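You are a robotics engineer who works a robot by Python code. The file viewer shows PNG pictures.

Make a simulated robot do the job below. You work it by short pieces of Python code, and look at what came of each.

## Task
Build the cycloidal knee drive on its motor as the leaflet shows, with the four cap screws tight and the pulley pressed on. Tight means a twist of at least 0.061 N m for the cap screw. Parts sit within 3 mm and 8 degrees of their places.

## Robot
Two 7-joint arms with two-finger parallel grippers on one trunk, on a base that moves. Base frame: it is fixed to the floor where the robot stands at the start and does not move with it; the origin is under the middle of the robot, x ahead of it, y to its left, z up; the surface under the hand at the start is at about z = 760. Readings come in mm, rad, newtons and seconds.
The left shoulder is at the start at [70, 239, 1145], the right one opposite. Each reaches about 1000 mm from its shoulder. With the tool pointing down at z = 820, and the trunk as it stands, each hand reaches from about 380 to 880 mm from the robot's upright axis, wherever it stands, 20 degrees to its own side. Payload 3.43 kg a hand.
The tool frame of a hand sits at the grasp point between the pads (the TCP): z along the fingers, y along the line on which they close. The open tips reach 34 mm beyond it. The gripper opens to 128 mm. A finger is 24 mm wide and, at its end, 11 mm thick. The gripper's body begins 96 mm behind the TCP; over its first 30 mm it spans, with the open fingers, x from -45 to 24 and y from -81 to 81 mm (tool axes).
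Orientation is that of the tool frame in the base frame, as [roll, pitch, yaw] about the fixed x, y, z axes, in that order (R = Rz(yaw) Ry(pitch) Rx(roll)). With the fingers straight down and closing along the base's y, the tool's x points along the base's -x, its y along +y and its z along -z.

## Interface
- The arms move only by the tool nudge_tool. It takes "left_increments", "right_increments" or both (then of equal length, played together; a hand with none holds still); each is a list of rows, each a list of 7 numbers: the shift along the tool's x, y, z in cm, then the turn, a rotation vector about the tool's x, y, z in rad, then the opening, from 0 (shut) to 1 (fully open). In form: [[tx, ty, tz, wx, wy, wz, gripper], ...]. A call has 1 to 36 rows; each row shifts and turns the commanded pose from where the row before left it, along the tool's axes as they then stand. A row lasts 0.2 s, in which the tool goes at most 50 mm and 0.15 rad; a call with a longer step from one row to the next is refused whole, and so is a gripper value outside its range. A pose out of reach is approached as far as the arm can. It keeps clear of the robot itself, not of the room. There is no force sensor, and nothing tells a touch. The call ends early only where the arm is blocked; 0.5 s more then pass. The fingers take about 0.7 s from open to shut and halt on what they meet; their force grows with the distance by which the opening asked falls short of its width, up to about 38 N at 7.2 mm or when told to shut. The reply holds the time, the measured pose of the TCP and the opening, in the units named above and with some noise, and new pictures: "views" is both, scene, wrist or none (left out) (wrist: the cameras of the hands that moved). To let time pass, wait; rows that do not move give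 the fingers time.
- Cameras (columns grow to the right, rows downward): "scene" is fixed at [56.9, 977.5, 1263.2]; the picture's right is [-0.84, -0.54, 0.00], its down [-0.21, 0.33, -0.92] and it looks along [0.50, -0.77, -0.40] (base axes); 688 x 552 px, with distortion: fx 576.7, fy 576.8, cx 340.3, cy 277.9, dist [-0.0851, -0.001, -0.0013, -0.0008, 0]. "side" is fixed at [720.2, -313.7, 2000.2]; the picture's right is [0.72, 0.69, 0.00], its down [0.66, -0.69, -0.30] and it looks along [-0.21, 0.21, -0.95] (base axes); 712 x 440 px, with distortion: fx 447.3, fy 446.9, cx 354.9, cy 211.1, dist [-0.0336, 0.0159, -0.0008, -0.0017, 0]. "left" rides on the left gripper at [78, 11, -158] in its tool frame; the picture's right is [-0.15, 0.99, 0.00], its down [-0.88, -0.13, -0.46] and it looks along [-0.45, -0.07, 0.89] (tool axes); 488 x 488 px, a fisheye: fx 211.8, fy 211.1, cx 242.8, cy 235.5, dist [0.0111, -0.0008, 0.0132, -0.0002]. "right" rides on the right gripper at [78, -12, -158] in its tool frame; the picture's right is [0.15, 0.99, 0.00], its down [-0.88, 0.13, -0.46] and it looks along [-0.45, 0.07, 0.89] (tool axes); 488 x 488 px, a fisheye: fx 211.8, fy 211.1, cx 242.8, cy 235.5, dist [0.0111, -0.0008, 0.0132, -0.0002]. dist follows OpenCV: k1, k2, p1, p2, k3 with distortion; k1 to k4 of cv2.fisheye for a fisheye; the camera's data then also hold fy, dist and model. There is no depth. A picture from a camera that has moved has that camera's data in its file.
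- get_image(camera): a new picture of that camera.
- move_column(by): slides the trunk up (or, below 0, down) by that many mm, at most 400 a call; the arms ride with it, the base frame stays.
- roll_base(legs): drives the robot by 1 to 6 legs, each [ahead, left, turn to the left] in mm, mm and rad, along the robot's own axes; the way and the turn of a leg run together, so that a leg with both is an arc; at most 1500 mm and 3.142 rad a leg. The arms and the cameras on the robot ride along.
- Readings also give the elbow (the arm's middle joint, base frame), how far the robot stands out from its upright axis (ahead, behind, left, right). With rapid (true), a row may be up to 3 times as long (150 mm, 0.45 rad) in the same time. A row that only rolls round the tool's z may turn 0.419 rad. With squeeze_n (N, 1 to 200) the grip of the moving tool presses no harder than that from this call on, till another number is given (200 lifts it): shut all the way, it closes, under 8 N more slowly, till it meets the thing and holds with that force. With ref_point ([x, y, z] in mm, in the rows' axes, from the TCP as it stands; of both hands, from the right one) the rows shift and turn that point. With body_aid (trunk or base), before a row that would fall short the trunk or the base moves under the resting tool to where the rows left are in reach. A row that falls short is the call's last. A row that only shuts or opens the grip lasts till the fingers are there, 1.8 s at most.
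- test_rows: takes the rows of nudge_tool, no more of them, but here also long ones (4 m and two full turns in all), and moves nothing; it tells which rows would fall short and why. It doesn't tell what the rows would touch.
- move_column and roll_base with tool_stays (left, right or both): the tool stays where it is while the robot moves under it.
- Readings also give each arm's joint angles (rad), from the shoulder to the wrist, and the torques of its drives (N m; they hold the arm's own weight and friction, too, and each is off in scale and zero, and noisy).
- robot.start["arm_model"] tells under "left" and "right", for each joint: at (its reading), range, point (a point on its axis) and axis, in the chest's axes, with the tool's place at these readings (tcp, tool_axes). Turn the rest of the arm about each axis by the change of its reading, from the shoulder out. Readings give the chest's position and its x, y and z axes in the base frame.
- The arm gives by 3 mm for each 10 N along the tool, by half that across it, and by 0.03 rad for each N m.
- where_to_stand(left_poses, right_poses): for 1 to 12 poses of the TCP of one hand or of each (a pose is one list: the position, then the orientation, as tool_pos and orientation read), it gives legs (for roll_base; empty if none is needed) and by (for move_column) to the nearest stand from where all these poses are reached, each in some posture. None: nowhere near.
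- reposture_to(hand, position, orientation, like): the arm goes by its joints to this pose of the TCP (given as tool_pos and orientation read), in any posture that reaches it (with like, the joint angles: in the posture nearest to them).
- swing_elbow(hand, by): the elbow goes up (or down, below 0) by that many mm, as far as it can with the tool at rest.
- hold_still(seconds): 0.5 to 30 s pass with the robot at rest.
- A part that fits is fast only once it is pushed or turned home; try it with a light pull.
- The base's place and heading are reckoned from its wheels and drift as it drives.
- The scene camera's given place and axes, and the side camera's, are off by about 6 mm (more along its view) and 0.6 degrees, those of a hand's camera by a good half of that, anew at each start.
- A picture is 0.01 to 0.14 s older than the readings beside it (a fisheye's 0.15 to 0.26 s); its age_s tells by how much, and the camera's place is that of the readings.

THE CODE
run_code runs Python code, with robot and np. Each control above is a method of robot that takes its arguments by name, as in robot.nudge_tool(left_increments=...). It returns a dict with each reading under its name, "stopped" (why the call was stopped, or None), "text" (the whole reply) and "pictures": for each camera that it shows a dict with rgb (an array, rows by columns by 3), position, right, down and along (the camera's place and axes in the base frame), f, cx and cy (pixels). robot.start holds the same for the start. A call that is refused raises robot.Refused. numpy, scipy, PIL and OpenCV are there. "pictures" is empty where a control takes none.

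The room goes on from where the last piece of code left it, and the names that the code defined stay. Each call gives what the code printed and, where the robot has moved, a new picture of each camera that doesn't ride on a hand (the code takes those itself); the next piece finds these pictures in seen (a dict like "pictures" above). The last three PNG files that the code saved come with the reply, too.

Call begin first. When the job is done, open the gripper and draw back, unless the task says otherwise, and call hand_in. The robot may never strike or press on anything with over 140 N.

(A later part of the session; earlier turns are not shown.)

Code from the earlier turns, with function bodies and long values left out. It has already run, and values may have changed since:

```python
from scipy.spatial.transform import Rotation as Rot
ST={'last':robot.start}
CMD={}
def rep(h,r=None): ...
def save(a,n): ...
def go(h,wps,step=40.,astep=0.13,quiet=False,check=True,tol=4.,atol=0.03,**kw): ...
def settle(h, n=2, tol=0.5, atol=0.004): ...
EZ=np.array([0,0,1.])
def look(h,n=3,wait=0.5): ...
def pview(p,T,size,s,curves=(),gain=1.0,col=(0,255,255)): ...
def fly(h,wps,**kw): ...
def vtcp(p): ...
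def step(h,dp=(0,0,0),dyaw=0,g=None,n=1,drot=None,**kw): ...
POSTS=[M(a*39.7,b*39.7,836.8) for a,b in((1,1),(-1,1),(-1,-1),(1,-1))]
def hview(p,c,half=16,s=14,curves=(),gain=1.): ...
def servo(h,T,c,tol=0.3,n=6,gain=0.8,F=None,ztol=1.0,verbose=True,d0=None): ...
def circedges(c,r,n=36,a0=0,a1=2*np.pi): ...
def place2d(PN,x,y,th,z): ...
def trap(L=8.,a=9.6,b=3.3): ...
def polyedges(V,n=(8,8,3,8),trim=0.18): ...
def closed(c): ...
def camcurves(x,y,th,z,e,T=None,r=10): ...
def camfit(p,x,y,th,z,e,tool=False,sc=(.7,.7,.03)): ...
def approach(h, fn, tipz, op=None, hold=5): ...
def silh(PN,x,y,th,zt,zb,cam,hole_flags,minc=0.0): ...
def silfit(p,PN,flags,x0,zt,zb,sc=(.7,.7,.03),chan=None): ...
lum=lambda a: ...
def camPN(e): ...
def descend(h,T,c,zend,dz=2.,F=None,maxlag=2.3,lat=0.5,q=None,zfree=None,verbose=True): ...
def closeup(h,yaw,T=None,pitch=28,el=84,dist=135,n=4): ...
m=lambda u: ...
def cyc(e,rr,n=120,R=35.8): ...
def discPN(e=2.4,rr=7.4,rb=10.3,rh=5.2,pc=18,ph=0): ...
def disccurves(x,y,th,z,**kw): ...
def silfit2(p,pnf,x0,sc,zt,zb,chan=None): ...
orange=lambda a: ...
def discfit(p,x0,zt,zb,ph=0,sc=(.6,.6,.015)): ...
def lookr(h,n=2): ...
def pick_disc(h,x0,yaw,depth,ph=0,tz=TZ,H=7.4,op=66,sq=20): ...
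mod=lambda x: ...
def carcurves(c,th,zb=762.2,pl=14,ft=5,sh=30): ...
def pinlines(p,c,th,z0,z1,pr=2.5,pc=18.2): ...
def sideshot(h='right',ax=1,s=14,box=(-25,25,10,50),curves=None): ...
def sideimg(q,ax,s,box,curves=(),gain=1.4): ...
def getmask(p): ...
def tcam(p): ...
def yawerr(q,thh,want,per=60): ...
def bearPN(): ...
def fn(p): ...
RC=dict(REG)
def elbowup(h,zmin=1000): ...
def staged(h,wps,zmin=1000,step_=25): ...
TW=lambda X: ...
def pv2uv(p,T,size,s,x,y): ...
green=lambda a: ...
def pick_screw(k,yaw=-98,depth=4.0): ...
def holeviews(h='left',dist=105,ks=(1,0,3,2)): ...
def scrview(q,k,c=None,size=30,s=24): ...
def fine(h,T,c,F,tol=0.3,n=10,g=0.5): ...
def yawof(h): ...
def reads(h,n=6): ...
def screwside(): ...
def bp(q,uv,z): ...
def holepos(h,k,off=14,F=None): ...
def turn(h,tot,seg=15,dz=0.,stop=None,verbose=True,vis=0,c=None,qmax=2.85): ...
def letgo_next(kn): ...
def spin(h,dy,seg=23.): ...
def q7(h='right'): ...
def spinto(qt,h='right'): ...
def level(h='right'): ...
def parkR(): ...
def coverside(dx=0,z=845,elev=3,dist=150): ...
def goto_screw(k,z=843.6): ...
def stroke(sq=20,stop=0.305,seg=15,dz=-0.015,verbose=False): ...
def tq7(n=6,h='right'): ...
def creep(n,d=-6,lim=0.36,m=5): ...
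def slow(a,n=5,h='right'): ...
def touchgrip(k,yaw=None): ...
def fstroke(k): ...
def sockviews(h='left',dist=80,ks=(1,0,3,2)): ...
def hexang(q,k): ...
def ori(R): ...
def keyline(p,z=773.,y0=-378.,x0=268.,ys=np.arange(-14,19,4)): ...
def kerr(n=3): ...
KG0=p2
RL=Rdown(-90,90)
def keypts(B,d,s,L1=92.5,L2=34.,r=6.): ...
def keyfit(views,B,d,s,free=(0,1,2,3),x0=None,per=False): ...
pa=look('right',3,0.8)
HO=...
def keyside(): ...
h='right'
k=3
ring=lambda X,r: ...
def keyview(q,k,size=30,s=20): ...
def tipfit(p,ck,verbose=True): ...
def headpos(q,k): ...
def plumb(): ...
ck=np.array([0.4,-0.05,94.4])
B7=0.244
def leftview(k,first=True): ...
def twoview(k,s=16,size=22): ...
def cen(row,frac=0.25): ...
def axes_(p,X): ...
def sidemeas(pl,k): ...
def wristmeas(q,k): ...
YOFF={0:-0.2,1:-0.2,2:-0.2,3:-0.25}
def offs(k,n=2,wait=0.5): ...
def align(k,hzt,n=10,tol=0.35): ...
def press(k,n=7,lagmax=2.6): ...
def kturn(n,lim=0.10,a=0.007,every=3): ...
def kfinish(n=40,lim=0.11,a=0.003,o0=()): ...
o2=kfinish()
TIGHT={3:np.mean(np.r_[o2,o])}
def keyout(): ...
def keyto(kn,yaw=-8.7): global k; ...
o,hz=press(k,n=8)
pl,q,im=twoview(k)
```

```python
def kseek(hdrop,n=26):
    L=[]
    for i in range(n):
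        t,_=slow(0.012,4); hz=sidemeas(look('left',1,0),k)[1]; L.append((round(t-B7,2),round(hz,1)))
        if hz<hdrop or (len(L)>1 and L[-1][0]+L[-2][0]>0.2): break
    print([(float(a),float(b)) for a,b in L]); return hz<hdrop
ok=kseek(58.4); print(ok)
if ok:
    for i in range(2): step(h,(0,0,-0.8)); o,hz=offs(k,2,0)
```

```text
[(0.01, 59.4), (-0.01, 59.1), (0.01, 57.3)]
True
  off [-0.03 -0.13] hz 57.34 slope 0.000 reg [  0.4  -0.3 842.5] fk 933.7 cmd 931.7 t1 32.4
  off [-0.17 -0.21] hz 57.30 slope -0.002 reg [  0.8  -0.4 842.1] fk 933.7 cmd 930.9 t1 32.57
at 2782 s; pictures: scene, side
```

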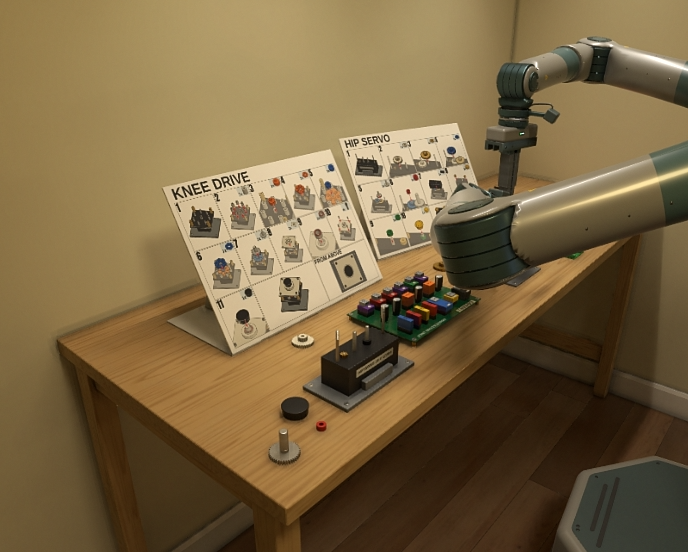

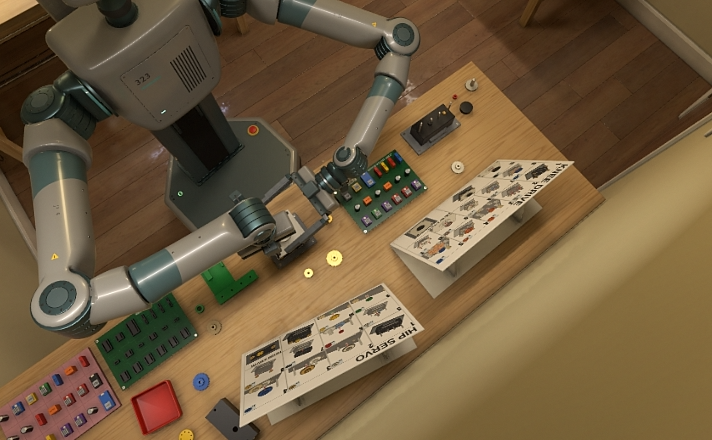

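```python
o,done=kturn(50,lim=0.09,every=4)
if done:
    o2=kfinish(lim=0.115); o3=[slow(0.001,3)[0]-B7 for i in range(10)]; print(np.round(o3,2),np.mean(o3).round(3))
```

```text
1.6 deg t 0.03 w 3.6 
3.2 deg t 0.02 w 3.6 
4.8 deg t 0.01 w 3.6 
6.4 deg t 0.01 w 3.6 hz 57.09
8.0 deg t 0.03 w 3.6 
9.6 deg t 0.05 w 3.6 
11.2 deg t 0.04 w 3.6 
12.8 deg t 0.04 w 3.6 hz 57.34
14.4 deg t 0.09 w 3.6 
15.4 deg t 0.11 w 3.6 
16.3 deg t 0.11 w 3.6 
turned 4.1 deg [0.11, 0.12, 0.08, 0.08, 0.16, 0.16, 0.16, 0.16] last8 0.125 hz 57.47 w 3.6
[0.14 0.15 0.11 0.16 0.19 0.18 0.16 0.13 0.05 0.11] 0.134
at 2808 s; pictures: scene, side
```

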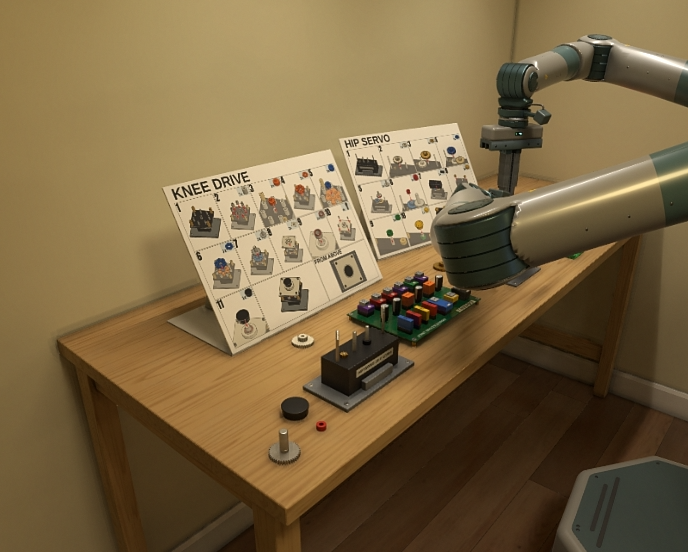

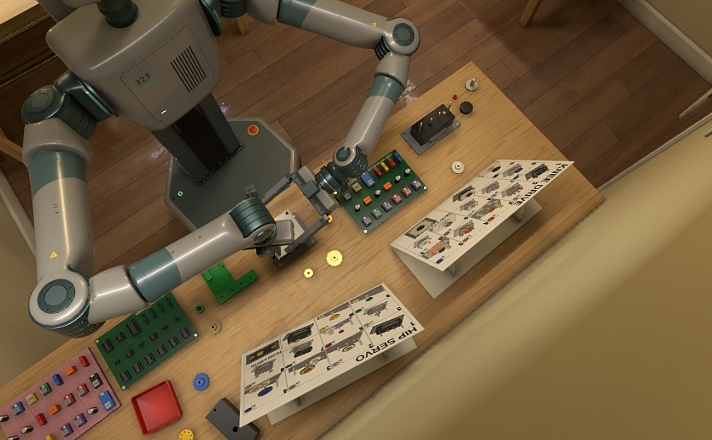

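```python
TIGHT[0]=np.mean(np.r_[o2[-4:],o3])
keyout()
leftview(2,first=False)
keyto(2)
pl,q,im=twoview(k); save(im,'b.png')
o,hz=offs(k)
```

```text
unwound [-0.04 -0.07 -0.  ]
  hz 57.5 t1 36.02 w 3.6
  hz 57.5 t1 38.83 w 3.6
  hz 63.5 t1 35.83 w 3.6
cam [424.  26. 866.] over None minz 847.0 to key 41.0
[227.6, 353.3, 1015.3] {'wall': (403, 436), 'knee': (182, 221), 'hip': (214, 330)}
key tilt [-4. -8.]
 servo e [-3.16 -1.05 -5.98] d [ 1.  -0.3 -0. ] nf 6 rms 0.2 tilt [-5. -2.]
 servo e [-0.07  0.1  -0.56] d [ 0.6 -0.1  0.3] nf 6 rms 0.19 tilt [-6. -1.]
  off [-0.38  0.19] hz 69.56 slope 0.010 reg [  0.2  -0.  854.5] fk 946.7 cmd 946.4 t1 35.56
at 2822 s; pictures: scene, side, b.png
```

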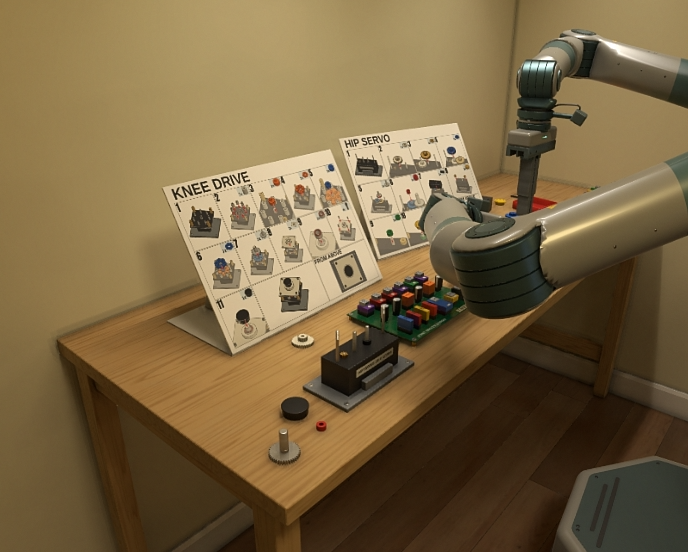

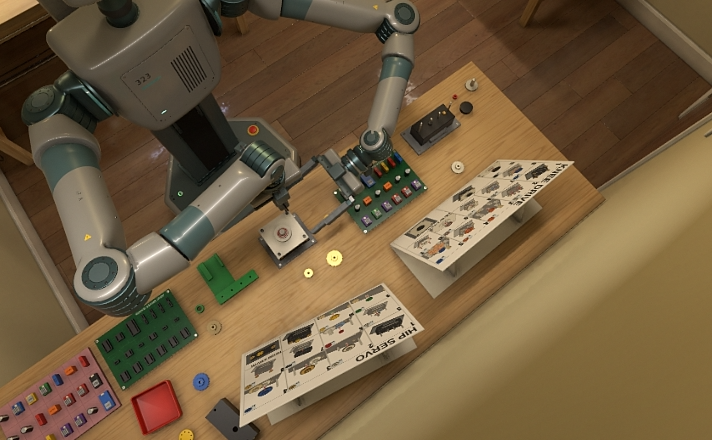

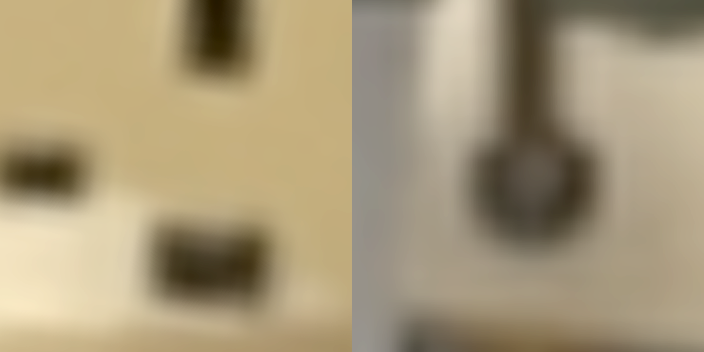

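```python
o,hz=align(k,62.0)
o,hz=press(k,n=8)
ok=hz<58.2 or kseek(58.4); print(ok)
if ok and hz>=58.2:
    for i in range(2): step(h,(0,0,-0.8)); o,hz=offs(k,2,0)
pl,q,im=twoview(k); save(im,'a.png')
```

```text
off [-0.4   0.13] hz 69.53 slope 0.010 reg [ -0.1  -0.1 855. ] fk 946.6 cmd 946.4 t1 35.36
  off [-0.63  0.77] hz 62.27 slope 0.004 reg [ -0.4   0.6 846.8] fk 939.7 cmd 939.6 t1 35.3
  off [ 0.08 -0.66] hz 62.28 slope 0.002 reg [  0.6  -0.9 847.2] fk 939.0 cmd 939.5 t1 35.52
  off [-0.01 -0.7 ] hz 62.23 slope 0.003 reg [  0.5  -0.9 847.5] fk 938.9 cmd 939.4 t1 35.31
  off [-0.1   0.55] hz 62.66 slope 0.010 reg [  0.4   0.4 847.4] fk 939.5 cmd 939.3 t1 35.47
  off [-0.38 -0.89] hz 62.46 slope 0.008 reg [  0.3  -1.1 847.5] fk 939.2 cmd 939.1 t1 35.73
  off [-0.24 -0.6 ] hz 62.59 slope 0.010 reg [  0.4  -0.8 847.4] fk 939.3 cmd 938.9 t1 35.76
  off [0.12 0.03] hz 62.12 slope 0.004 reg [  1.   -0.2 847.3] fk 937.9 cmd 938.6 t1 36.11
  off [0.1  0.03] hz 62.12 slope 0.004 reg [  1.   -0.2 847.3] fk 937.9 cmd 938.6 t1 36.11
  off [0.18 0.14] hz 62.19 slope 0.005 reg [  0.9  -0.1 847.2] fk 937.1 cmd 937.6 t1 34.8
  off [0.59 0.61] hz 60.42 slope 0.004 reg [  0.9   0.4 845.2] fk 937.6 cmd 936.6 t1 34.76
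  off [0.17 0.59] hz 59.77 slope 0.010 reg [  0.5   0.4 844.4] fk 937.5 cmd 935.6 t1 33.79
  off [0.06 0.4 ] hz 59.77 slope 0.006 reg [  0.4   0.2 844.5] fk 937.5 cmd 934.6 t1 32.48
  off [0.04 0.55] hz 59.78 slope 0.000 reg [  0.2   0.3 844.4] fk 937.4 cmd 933.6 t1 31.2
[(0.02, 59.6), (0.01, 59.6), (0.01, 59.6), (0.02, 59.6), (0.02, 59.7), (0.01, 59.7), (-0.0, 59.5), (0.02, 59.6), (-0.01, 59.6), (0.03, 59.6), (0.02, 57.8)]
True
  off [-0.08  0.29] hz 57.40 slope -0.002 reg [  0.4   0.1 842.1] fk 933.8 cmd 932.8 t1 32.91
  off [-0.22  0.26] hz 57.36 slope -0.002 reg [  0.2   0.1 842.1] fk 933.8 cmd 932.0 t1 32.43
at 2846 s; pictures: scene, side, a.png
```

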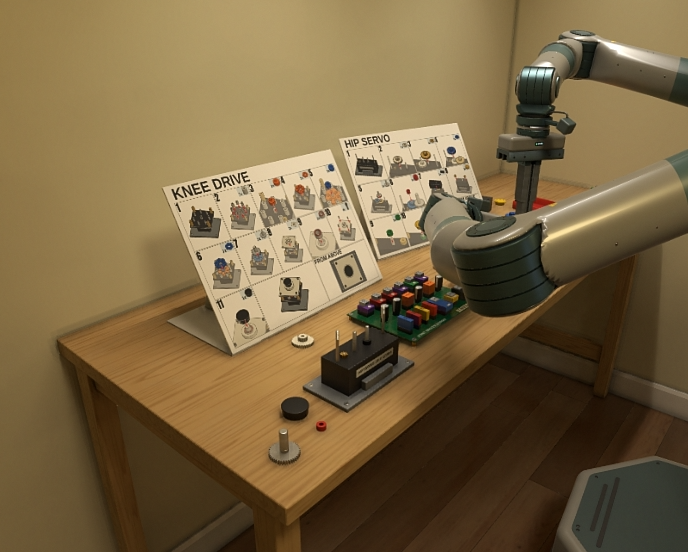

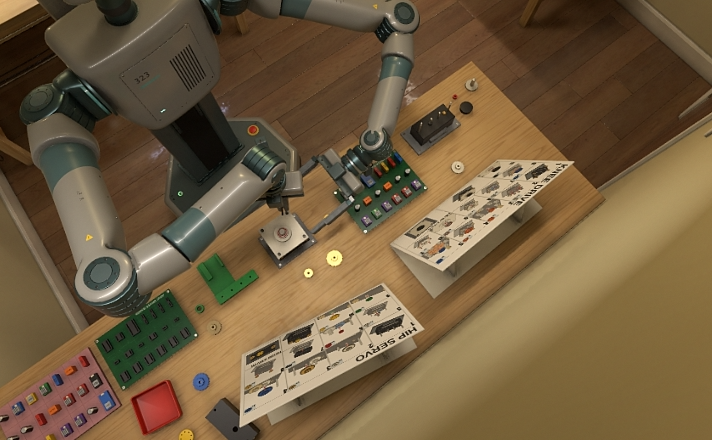

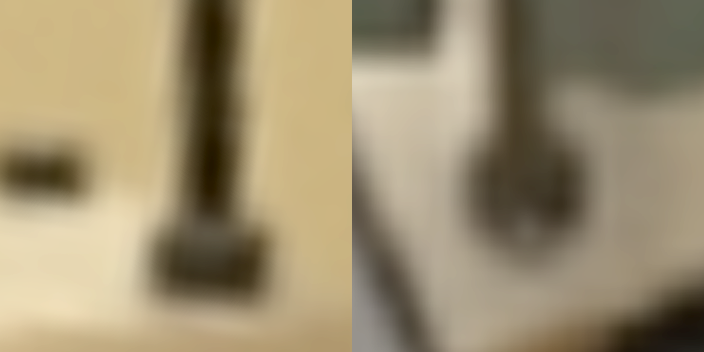

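```python
o,done=kturn(50,lim=0.09,every=4)
if done:
    o2=kfinish(lim=0.115); o3=[slow(0.001,3)[0]-B7 for i in range(10)]; print(np.round(o3,2),np.mean(o3).round(3))
```

```text
1.6 deg t 0.03 w 3.6 
3.2 deg t -0.03 w 3.6 
4.8 deg t 0.04 w 3.6 
6.4 deg t 0.02 w 3.6 hz 57.20
8.0 deg t 0.04 w 3.6 
9.6 deg t 0.01 w 3.6 
11.2 deg t 0.02 w 3.6 
12.8 deg t 0.13 w 3.6 hz 57.28
13.8 deg t 0.10 w 3.6 
14.7 deg t 0.10 w 3.6 
turned 3.6 deg [0.11, 0.08, 0.1, 0.1, 0.17, 0.15, 0.2] last8 0.126 hz 57.29 w 3.6
[0.1  0.11 0.07 0.12 0.12 0.11 0.16 0.12 0.1  0.11] 0.108
at 2870 s; pictures: scene, side
```

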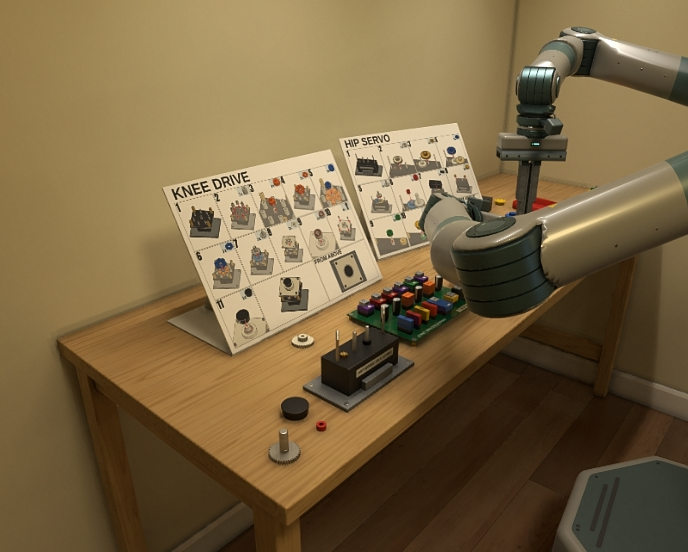

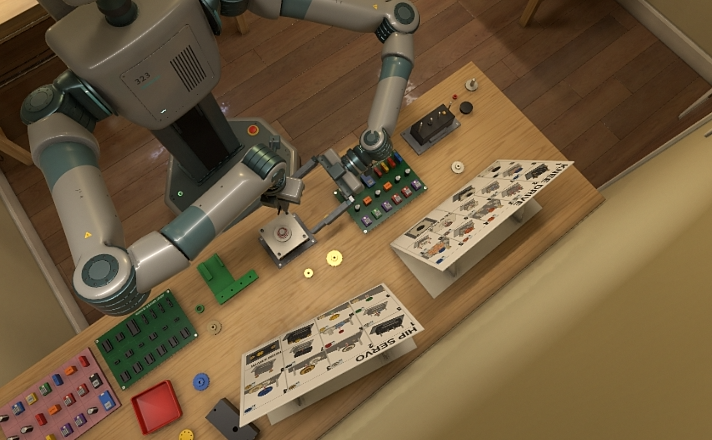

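```python
TIGHT[2]=np.mean(np.r_[o2[-4:],o3])
keyout()
keyto(1)
pl,q,im=twoview(k); save(im,'b.png')
o,hz=offs(k)
```

```text
unwound [0.02 0.02 0.01]
  hz 57.4 t1 35.45 w 3.6
  hz 57.4 t1 39.24 w 3.6
  hz 57.4 t1 43.4 w 3.6
  hz 65.6 t1 34.63 w 3.6
key tilt [ 6. -6.]
 servo e [-2.07  0.47 -6.  ] d [-0.2  0.4 -1.2] nf 5 rms 0.23 tilt [-9.  2.]
 servo e [-0.    0.18 -0.32] d [-0.  -0.5 -0.7] nf 4 rms 0.08 tilt [-7.  2.]
  off [0.08 0.02] hz 69.23 slope -0.005 reg [  0.2  -0.2 854.3] fk 946.5 cmd 946.4 t1 38.47
at 2883 s; pictures: scene, side, b.png
```

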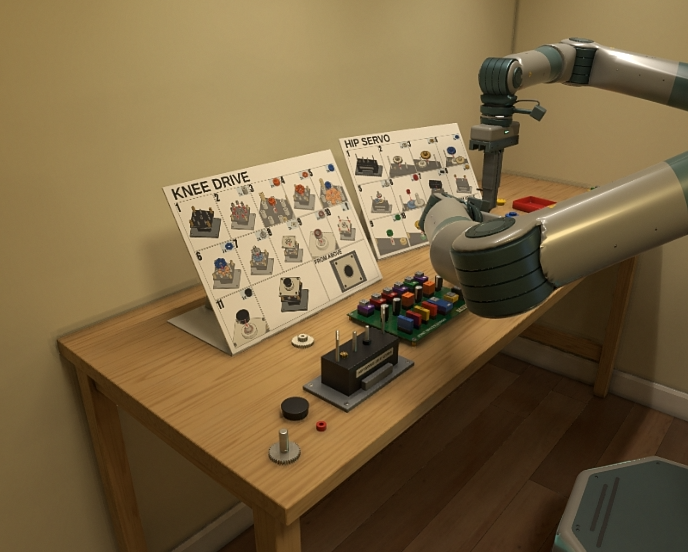

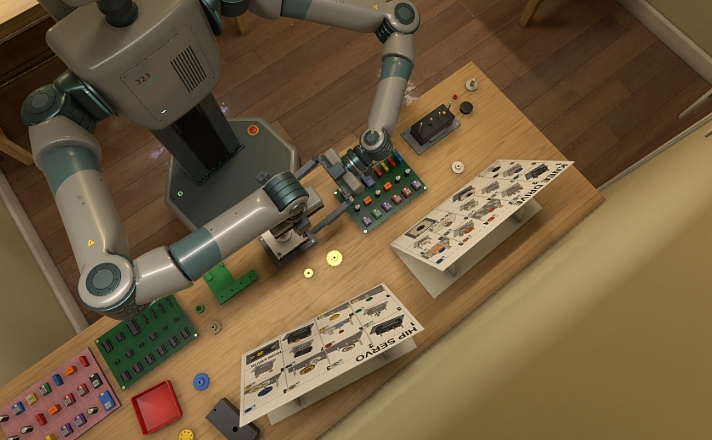

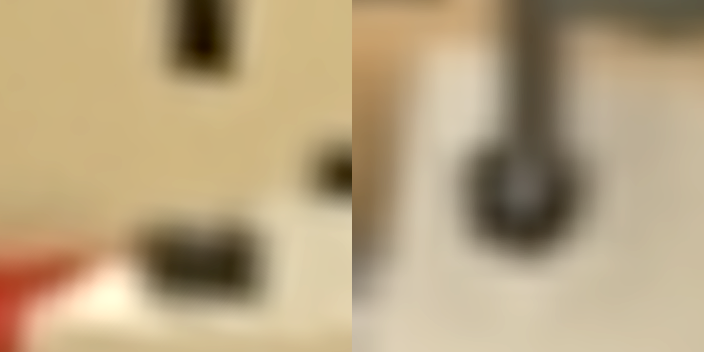

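```python
YOFF[1]=0.3
o,hz=align(k,62.0)
o,hz=press(k,n=8)
ok=hz<58.2 or kseek(58.4); print(ok)
if ok and hz>=58.2:
    for i in range(2): step(h,(0,0,-0.8)); o,hz=offs(k,2,0)
pl,q,im=twoview(k); save(im,'a.png')
```

```text
off [ 0.1  -0.43] hz 69.20 slope -0.005 reg [  0.2  -0.1 854.3] fk 946.4 cmd 946.4 t1 38.26
  off [ 0.41 -0.17] hz 62.50 slope -0.001 reg [  0.5   0.1 847.8] fk 940.3 cmd 939.9 t1 38.39
  off [ 0.48 -0.19] hz 62.51 slope -0.002 reg [  0.6   0.1 847.4] fk 940.4 cmd 939.7 t1 38.47
  off [ 0.52 -0.19] hz 62.52 slope -0.001 reg [  0.7   0.1 847.2] fk 940.4 cmd 939.5 t1 38.34
  off [-0.65 -0.18] hz 62.71 slope -0.000 reg [ -0.7   0.1 847.9] fk 939.5 cmd 939.3 t1 38.32
  off [-0.18  0.72] hz 62.04 slope 0.004 reg [ -0.2   1.  847.2] fk 939.6 cmd 939.0 t1 38.98
  off [-0.67  0.52] hz 62.15 slope 0.001 reg [ -1.    0.8 847.4] fk 939.7 cmd 939.0 t1 38.77
  off [ 0.06 -0.39] hz 62.09 slope -0.005 reg [  0.4  -0.1 847. ] fk 939.0 cmd 938.9 t1 38.2
  off [-0.15  1.1 ] hz 62.23 slope 0.001 reg [  0.1   1.4 847.2] fk 939.2 cmd 938.9 t1 38.14
  off [-0.18  1.1 ] hz 62.23 slope -0.001 reg [  0.1   1.4 847.2] fk 939.2 cmd 938.8 t1 38.37
  off [-0.19  1.1 ] hz 62.24 slope -0.001 reg [  0.1   1.4 847.3] fk 939.2 cmd 938.8 t1 38.37
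  off [-0.17  0.88] hz 62.23 slope -0.001 reg [  0.3   1.2 846.9] fk 937.5 cmd 937.8 t1 37.76
  off [ 0.68 -0.03] hz 61.15 slope 0.000 reg [  0.3   0.3 846.4] fk 936.7 cmd 936.8 t1 37.66
  off [-0.12  0.37] hz 60.13 slope -0.001 reg [  0.    0.7 845.3] fk 936.1 cmd 935.8 t1 37.86
  off [ 0.06 -0.28] hz 59.47 slope -0.005 reg [  0.2   0.  844.6] fk 935.6 cmd 934.8 t1 36.41
  off [-0.08 -0.13] hz 58.15 slope -0.005 reg [  0.5   0.2 842.9] fk 934.1 cmd 933.8 t1 36.69
  off [-0.06 -0.2 ] hz 57.07 slope -0.007 reg [  0.5   0.1 842.2] fk 934.0 cmd 932.8 t1 36.74
  off [ 0.06 -0.15] hz 57.08 slope -0.001 reg [  0.5   0.2 842.2] fk 934.0 cmd 931.8 t1 34.34
  off [-0.05  0.07] hz 57.10 slope -0.004 reg [  0.4   0.4 842. ] fk 933.9 cmd 930.8 t1 33.14
True
at 2897 s; pictures: scene, side, a.png
```

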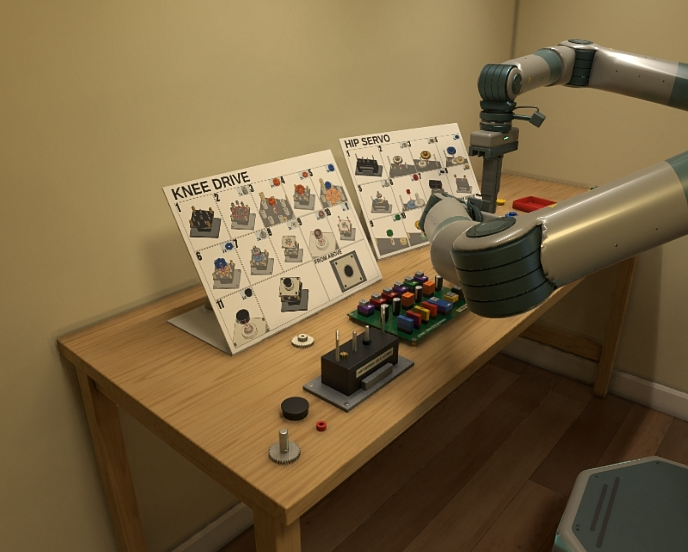

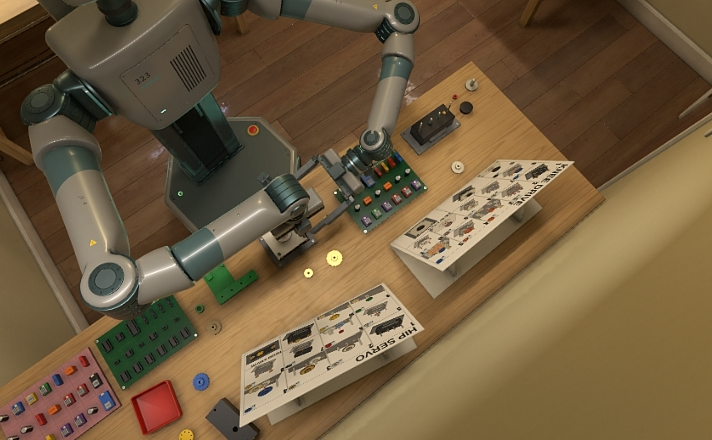

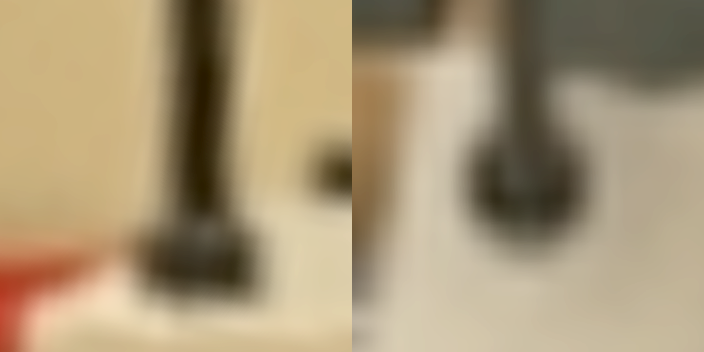

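```python
step(h,(0,0,0.7))
o,done=kturn(50,lim=0.09,every=4)
if done:
    o2=kfinish(lim=0.115); o3=[slow(0.001,3)[0]-B7 for i in range(10)]; print(np.round(o3,2),np.mean(o3).round(3))
```

```text
1.6 deg t -0.00 w 3.6 
3.2 deg t 0.02 w 3.6 
4.8 deg t 0.03 w 3.6 
6.4 deg t 0.12 w 3.6 hz 56.91
7.3 deg t 0.12 w 3.6 
8.3 deg t 0.10 w 3.6 
turned 8.8 deg [0.15, 0.15, 0.12, 0.11, 0.13, 0.07, 0.01, -0.01, 0.08, 0.1, 0.15, 0.14, 0.16, 0.13, 0.15, 0.04, 0.15] last8 0.124 hz 56.89 w 3.6
[0.07 0.11 0.08 0.05 0.11 0.12 0.12 0.06 0.11 0.06] 0.085
at 2925 s; pictures: scene, side
```

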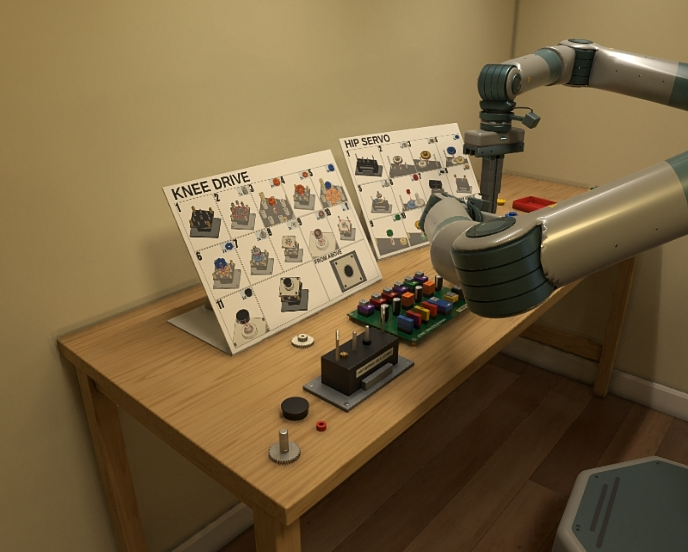

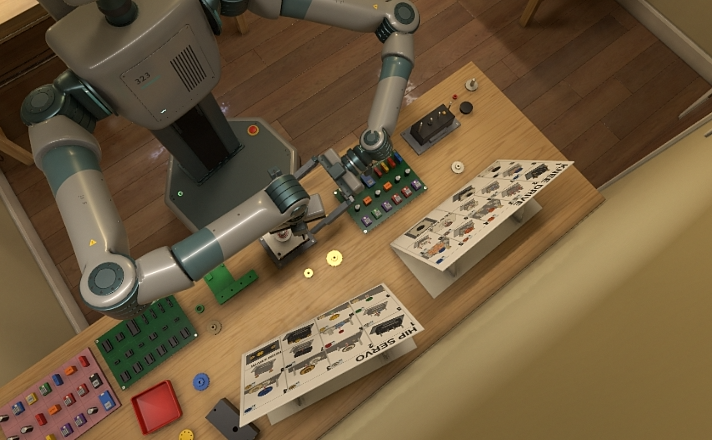

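```python
o4=[]
for i in range(18):
    o4.append(slow(0.0035,4)[0]-B7)
    if len(o4)>=6 and np.mean(o4[-6:])>0.155: break
print(np.round(o4,2).tolist(),'deg',np.degrees(0.014*len(o4)),'means',[round(float(np.mean(o4[i:i+6])),3) for i in range(0,len(o4),6)])
a=tq7(8)-B7; print('held',a.round(2),a.mean().round(3)); o,hz=offs(k)
```

```text
[0.15, 0.15, 0.16, 0.14, 0.16, 0.15, 0.15, 0.19, 0.17] deg 7.219268218648373 means [0.148, 0.166]
held [0.17 0.15 0.13 0.11 0.1  0.09 0.08 0.11] 0.114
  off [ 0.16 -0.42] hz 57.14 slope -0.001 reg [  0.5  -0.1 841.2] fk 932.9 cmd 931.5 t1 35.17
at 2938 s; pictures: scene, side
```

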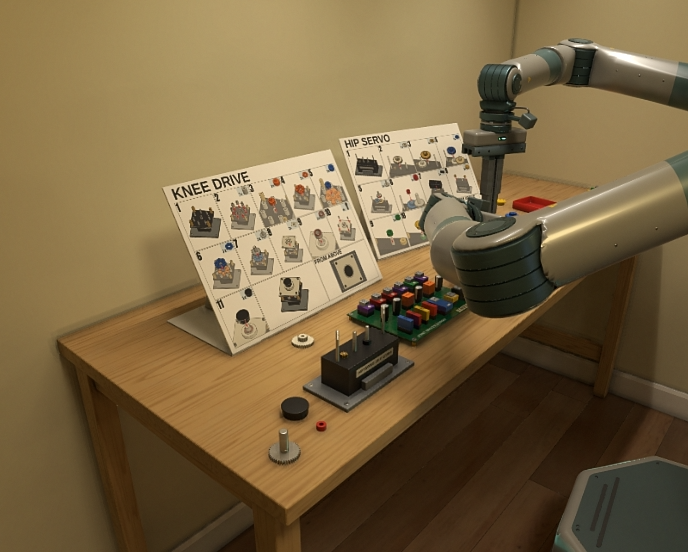

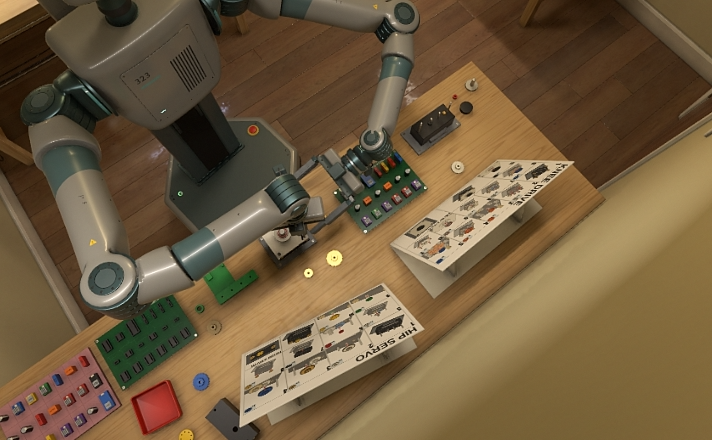

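```python
TIGHT[1]=np.mean(o4[-6:])
def keyout():
    slow(-0.02,3); print('unwound',(tq7(2)-B7).round(2)); L=[]
    for i in range(7):
        step(h,(0,0,2.0)); hz=sidemeas(look('left',1,0),k)[1]; L.append((round(float(hz),1),ST['last']['right_joint torques'][0]))
        if hz>61.5: break
        if i>=2: slow(-0.006,2)
    print(L); assert hz>61
    step(h,(0,0,8),n=2)
import io,contextlib
def quiet(f,*a,**kw):
    with contextlib.redirect_stdout(io.StringIO()): return f(*a,**kw)
def recheck(kn):
    quiet(keyto,kn); o,hz=quiet(align,k,62.0); print('aligned',o.round(2),round(hz,1))
    o,hz=quiet(press,k,n=8); print('pressed',o.round(2),round(hz,1))
    ok=hz<58.2 or kseek(58.4)
    if not ok: print('NOT IN'); return False
    if hz>=58.2: step(h,(0,0,-1.2))
    L=[]
    for i in range(40):
        t=slow(0.006 if (not L or L[-1]<0.06) else 0.0035,4)[0]-B7; L.append(t)
        if len(L)>=5 and np.mean(L[-5:])>0.128: break
        if sum(x>0.06 for x in L)>=14: break
    print('screw',k,np.round(L,2).tolist(),'last5 %.3f'%np.mean(L[-5:]),'hz %.1f'%sidemeas(look('left',1,0),k)[1]); TIGHT[k]=np.mean(L[-5:])
    keyout(); return True
keyout()
YOFF[2]=0.05
ok=recheck(2)
```

```text
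unwound [-0.05 -0.03]
[(57.1, 37.7), (57.2, 40.8), (59.7, 38.57), (60.9, 39.13), (62.7, 38.84)]
aligned [-0.07  0.33] 61.9
pressed [-0.12  0.04] 59.6
[(0.02, 59.7), (0.05, 59.5), (-0.01, 59.6), (-0.01, 59.6), (0.06, 59.6), (0.02, 59.5), (0.02, 59.5), (-0.0, 59.4), (-0.0, 59.5), (0.02, 59.4), (-0.02, 57.6)]
screw 2 [0.01, 0.03, 0.05, -0.01, 0.03, 0.04, 0.05, 0.05, 0.13, 0.14, 0.2, 0.19] last5 0.138 hz 57.4
unwound [-0.03 -0.  ]
[(57.2, 35.2), (57.3, 38.76), (62.0, 34.98)]
at 2986 s; pictures: scene, side
```

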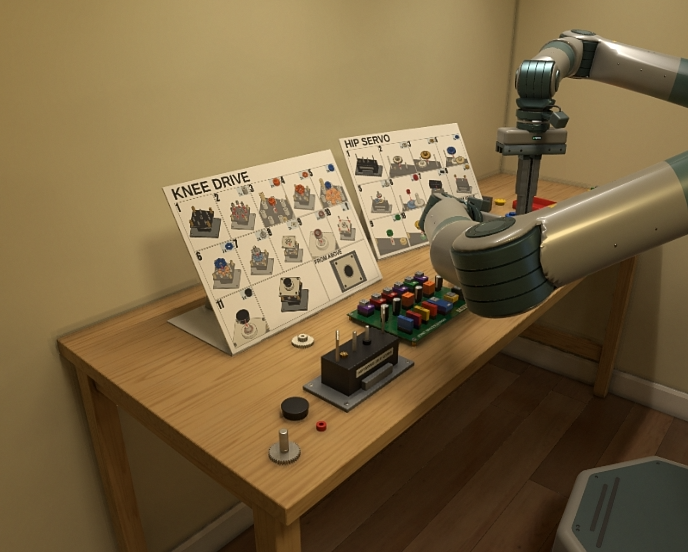

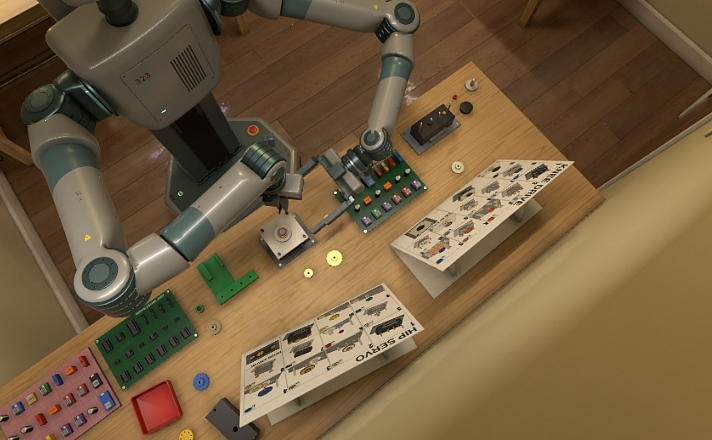

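```python
def probe(kn,lim=0.128,nmax=14):
    quiet(keyto,kn); y0=yawof(h); o,hz=quiet(align,k,62.0); print('aligned',o.round(2),round(hz,1),'yaw',round(y0,1),'true',np.degrees(np.arctan2(-vtcp(ST['q'])[1][1,0],-vtcp(ST['q'])[1][0,0])).round(1))
    o,hz=quiet(press,k,n=8); print('pressed',o.round(2),round(hz,1))
    ok=hz<58.2 or kseek(58.4)
    if not ok: print('NOT IN'); return False
    print('in at %.1f'%(y0-yawof(h)))
    if hz>=58.2: step(h,(0,0,-1.2))
    L=[];A=[]
    for i in range(45):
        t=slow(0.006 if (not L or L[-1]<0.06) else 0.0035,4)[0]-B7; L.append(t); A.append(y0-yawof(h))
        if len(L)>=4 and np.mean(L[-4:])>lim: break
        if sum(x>0.06 for x in L)>=nmax: break
    print('screw',k,' '.join('%.0f:%.2f'%z for z in zip(A,L)),'hz %.1f'%sidemeas(look('left',1,0),k)[1]); return True
ok=probe(1)
```

```text
aligned [0.02 0.52] 62.5 yaw -8.7 true -9.4
pressed [-0.04 -0.04] 59.5
[(0.01, 59.4), (0.01, 57.4)]
in at 5.5
screw 1 7:0.04 8:0.01 10:0.03 11:0.03 12:0.01 14:0.01 15:0.01 17:0.03 18:0.06 19:0.08 20:0.10 21:0.13 22:0.16 22:0.15 hz 57.1
at 3023 s; pictures: scene, side
```

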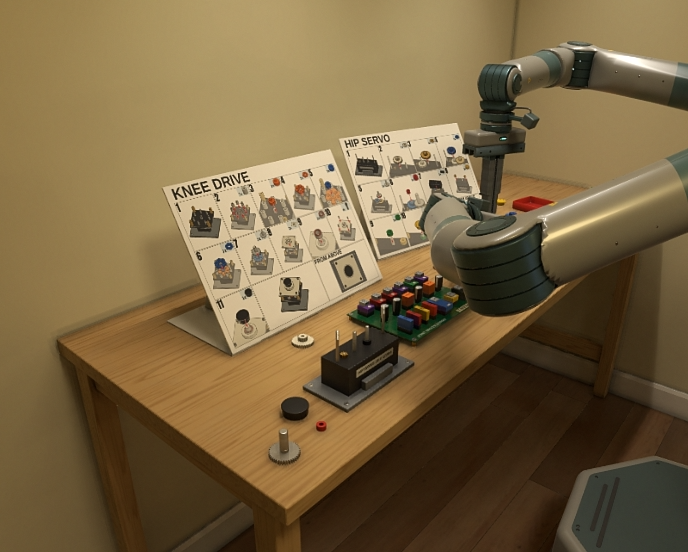

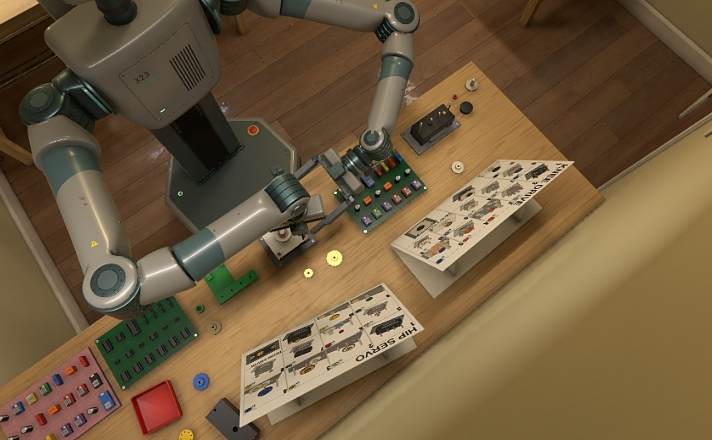

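```python
keyout()
quiet(keyto,0); leftview(0,first=False)
if probe(0,0.135): keyout()
if probe(3,0.135): keyout()
```

```text
unwound [-0.04 -0.01]
[(56.9, 37.08), (57.1, 38.86), (59.1, 38.33), (60.9, 38.94), (63.8, 39.24)]
cam [411. -53. 866.] over 873.0165679702906 minz 847.0 to key 18.0
[267.6, 306.6, 1017.4] {'wall': (402, 434), 'knee': (194, 224), 'hip': (202, 300)}
aligned [0.14 0.5 ] 62.6 yaw -8.7 true -9.4
pressed [0.48 0.1 ] 60.2
[(-0.01, 59.5), (0.05, 59.7), (0.03, 59.6), (0.01, 57.4)]
in at 11.0
screw 0 12:0.01 14:0.02 15:-0.01 17:-0.00 18:-0.01 19:0.02 21:0.01 22:0.02 23:0.04 25:0.10 26:0.14 26:0.16 27:0.11 28:0.14 29:0.10 30:0.15 30:0.15 31:0.15 32:0.10 33:0.10 34:0.06 35:0.14 36:0.13 37:0.19 hz 57.7
unwound [-0.01 -0.02]
[(57.6, 34.37), (57.5, 40.75), (58.6, 39.62), (61.5, 36.75)]
aligned [0.29 0.08] 61.8 yaw -8.7 true -9.1
pressed [0.11 1.51] 60.2
[(-0.0, 60.2), (0.01, 60.2), (0.01, 60.1), (-0.0, 60.2), (0.01, 60.3), (0.03, 60.5), (0.01, 60.1), (0.02, 60.2), (0.01, 60.2), (0.04, 60.4), (0.01, 60.3), (0.02, 60.0), (0.02, 60.4), (0.02, 60.3), (-0.0, 60.4), (0.01, 60.3), (0.02, 60.3), (0.02, 60.5), (0.02, 60.4), (0.03, 60.5), (0.02, 60.6), (-0.03, 60.7), (-0.02, 60.8), (-0.0, 61.0), (0.01, 60.9), (-0.0, 60.6)]
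NOT IN
at 3130 s; pictures: scene, side
```

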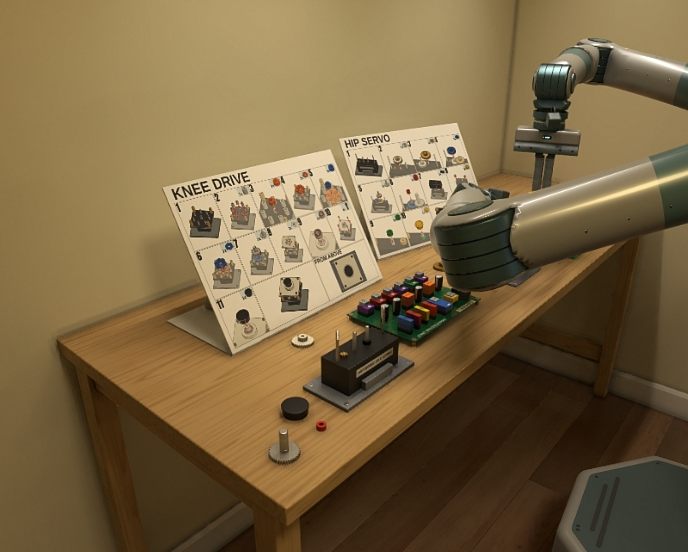

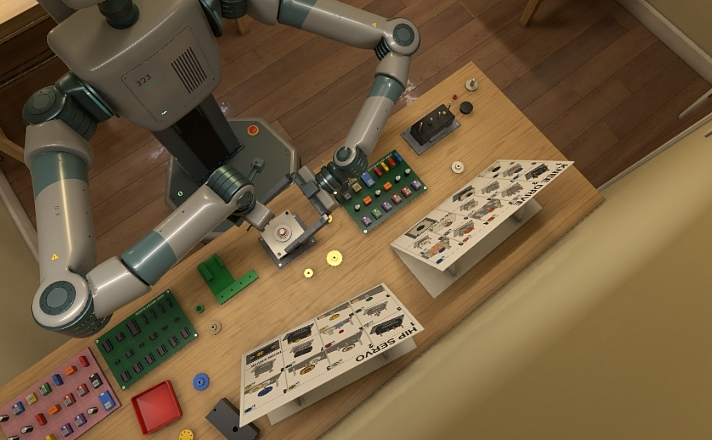

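```python
step(h,(0,0,10),n=3)
if probe(3,0.135): keyout()
```

```text
aligned [-0.06  0.19] 61.7 yaw -8.7 true -9.3
pressed [-0.05  0.12] 59.3
[(-0.05, 59.4), (0.03, 59.3), (-0.02, 59.3), (0.01, 57.7)]
in at 11.0
screw 3 12:-0.03 14:0.02 15:0.01 17:0.01 18:-0.00 19:-0.03 21:0.01 22:-0.01 23:0.03 25:0.06 26:0.11 27:0.11 28:0.13 29:0.16 29:0.15 30:0.14 hz 57.0
unwound [-0.04 -0.02]
[(57.0, 34.55), (57.1, 36.44), (59.3, 34.05), (63.2, 34.46)]
at 3174 s; pictures: scene, side
```

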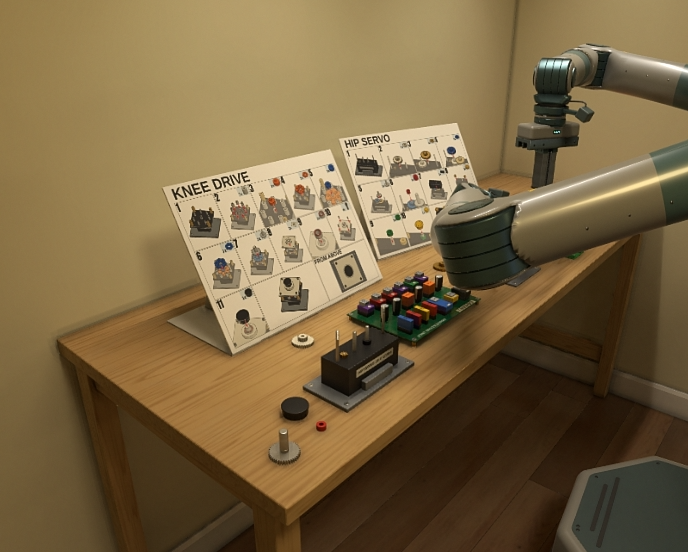

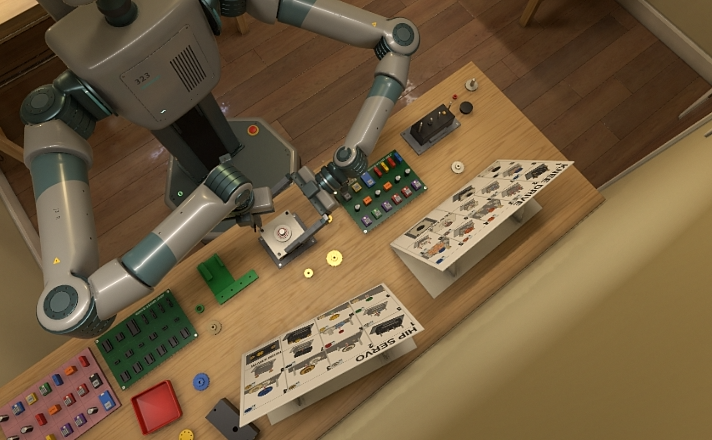

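```python
PRh,RRh=HO['right'][2]; print(PRh,HO['right'][0],HO['left'][0],HO['left'][2][0])
step(h,(0,0,50),n=3)
fly('right',[((400,-345,1058),HO['right'][1]),(PRh,None)],step=25)
PLh=HO['left'][2][0]
staged('left',[(CMD['left'][0]+[0,20,110],None,0.5),(PLh+[0,80,0],RL,0.2)],zmin=1000,step_=20)
go('left',[(PLh+[0,35,0],RL)],step=15,quiet=True,tol=6); settle('left',1)
pl=look('left',4); pr=look('right',4,0); rep('left'); rep('right')
P,R=vtcp(pr); Kt=np.array([P+R@np.array([0.9,0.1,z]) for z in np.linspace(36,94.4,8)]); Pl_,Rl_=vtcp(pl); print('key in left tool',(Kt[[0,-1]]-Pl_)@Rl_)
save(np.hstack([pview(pl,Kt[5],(60,80),8,c,1.4) for c in ([],[Kt])]+[pview(pr,Kt[4],(60,80),8,[],1.6)]),'a.png')
```

```text
[ 441.5 -345.3 1057.6] [ 441.33  -345.825 1058.663] [ 440. -323.  992.] [ 440.1 -320.5  991.1]
elbow 960.6 -> [273.0, 292.6, 1004.4]
left t 3185.8 pos [ 440.  -286.1  991.3] err [-0.1 -0.6  0.2] aerr [-0.003 -0.001  0.002] w 25.9 q [1.086, 0.527, -1.307, 1.792, 2.524, -0.387, -1.344] 
right t 3185.8 pos [ 441.3 -345.3 1057.4] err [-0.2  0.  -0.2] aerr [-0.002 -0.004 -0.001] w 3.6 q [1.78, 0.634, -1.457, 1.82, -1.349, 1.754, -1.963] 
key in left tool [[-32.239   1.961  64.185]
 [ 26.158   1.889  63.917]]
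at 3186 s; pictures: scene, side, a.png
```

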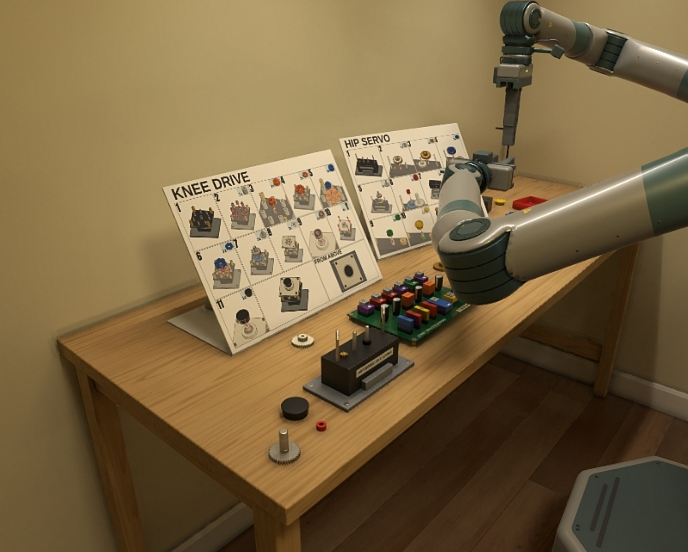

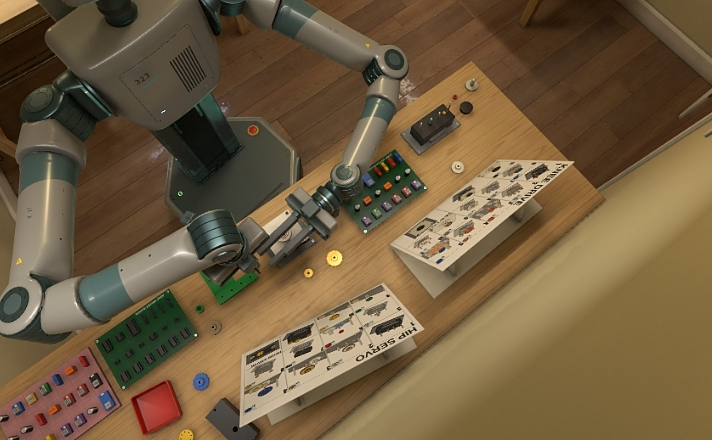

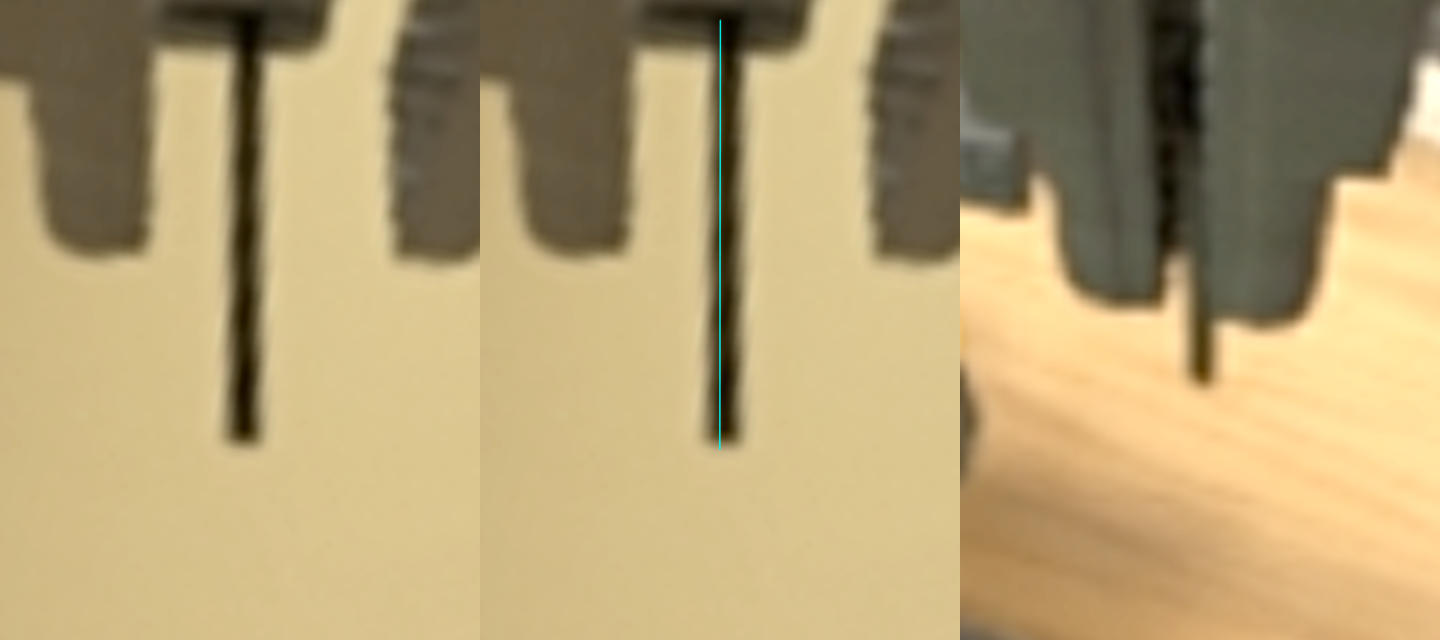

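```python
step('left',(1.1,-37,0),n=4)
pl=look('left',4); pr=look('right',4,0); P,R=vtcp(pr); Kt=np.array([P+R@np.array([0.9,0.1,z]) for z in np.linspace(36,94.4,8)]); Pl_,Rl_=vtcp(pl); print('key in left tool',(Kt[[0,-1]]-Pl_)@Rl_)
rep('left')
save(np.hstack([hview(v,[12,0,27],22,9,gain=1.5) for v in (KG0,pl)]+[hview(v,[0,0,52],22,9,gain=1.8) for v in (pa,pr)]),'a.png')
```

```text
key in left tool [[-32.291   3.097  28.518]
 [ 26.105   3.019  28.12 ]]
left t 3187.7 pos [ 440.9 -320.5  991.3] err [-0.3  2.   0.2] aerr [-0.005 -0.001  0.003] w 25.9 q [1.077, 0.447, -1.293, 1.758, 2.402, -0.367, -1.243]
at 3188 s; pictures: scene, side, a.png
```

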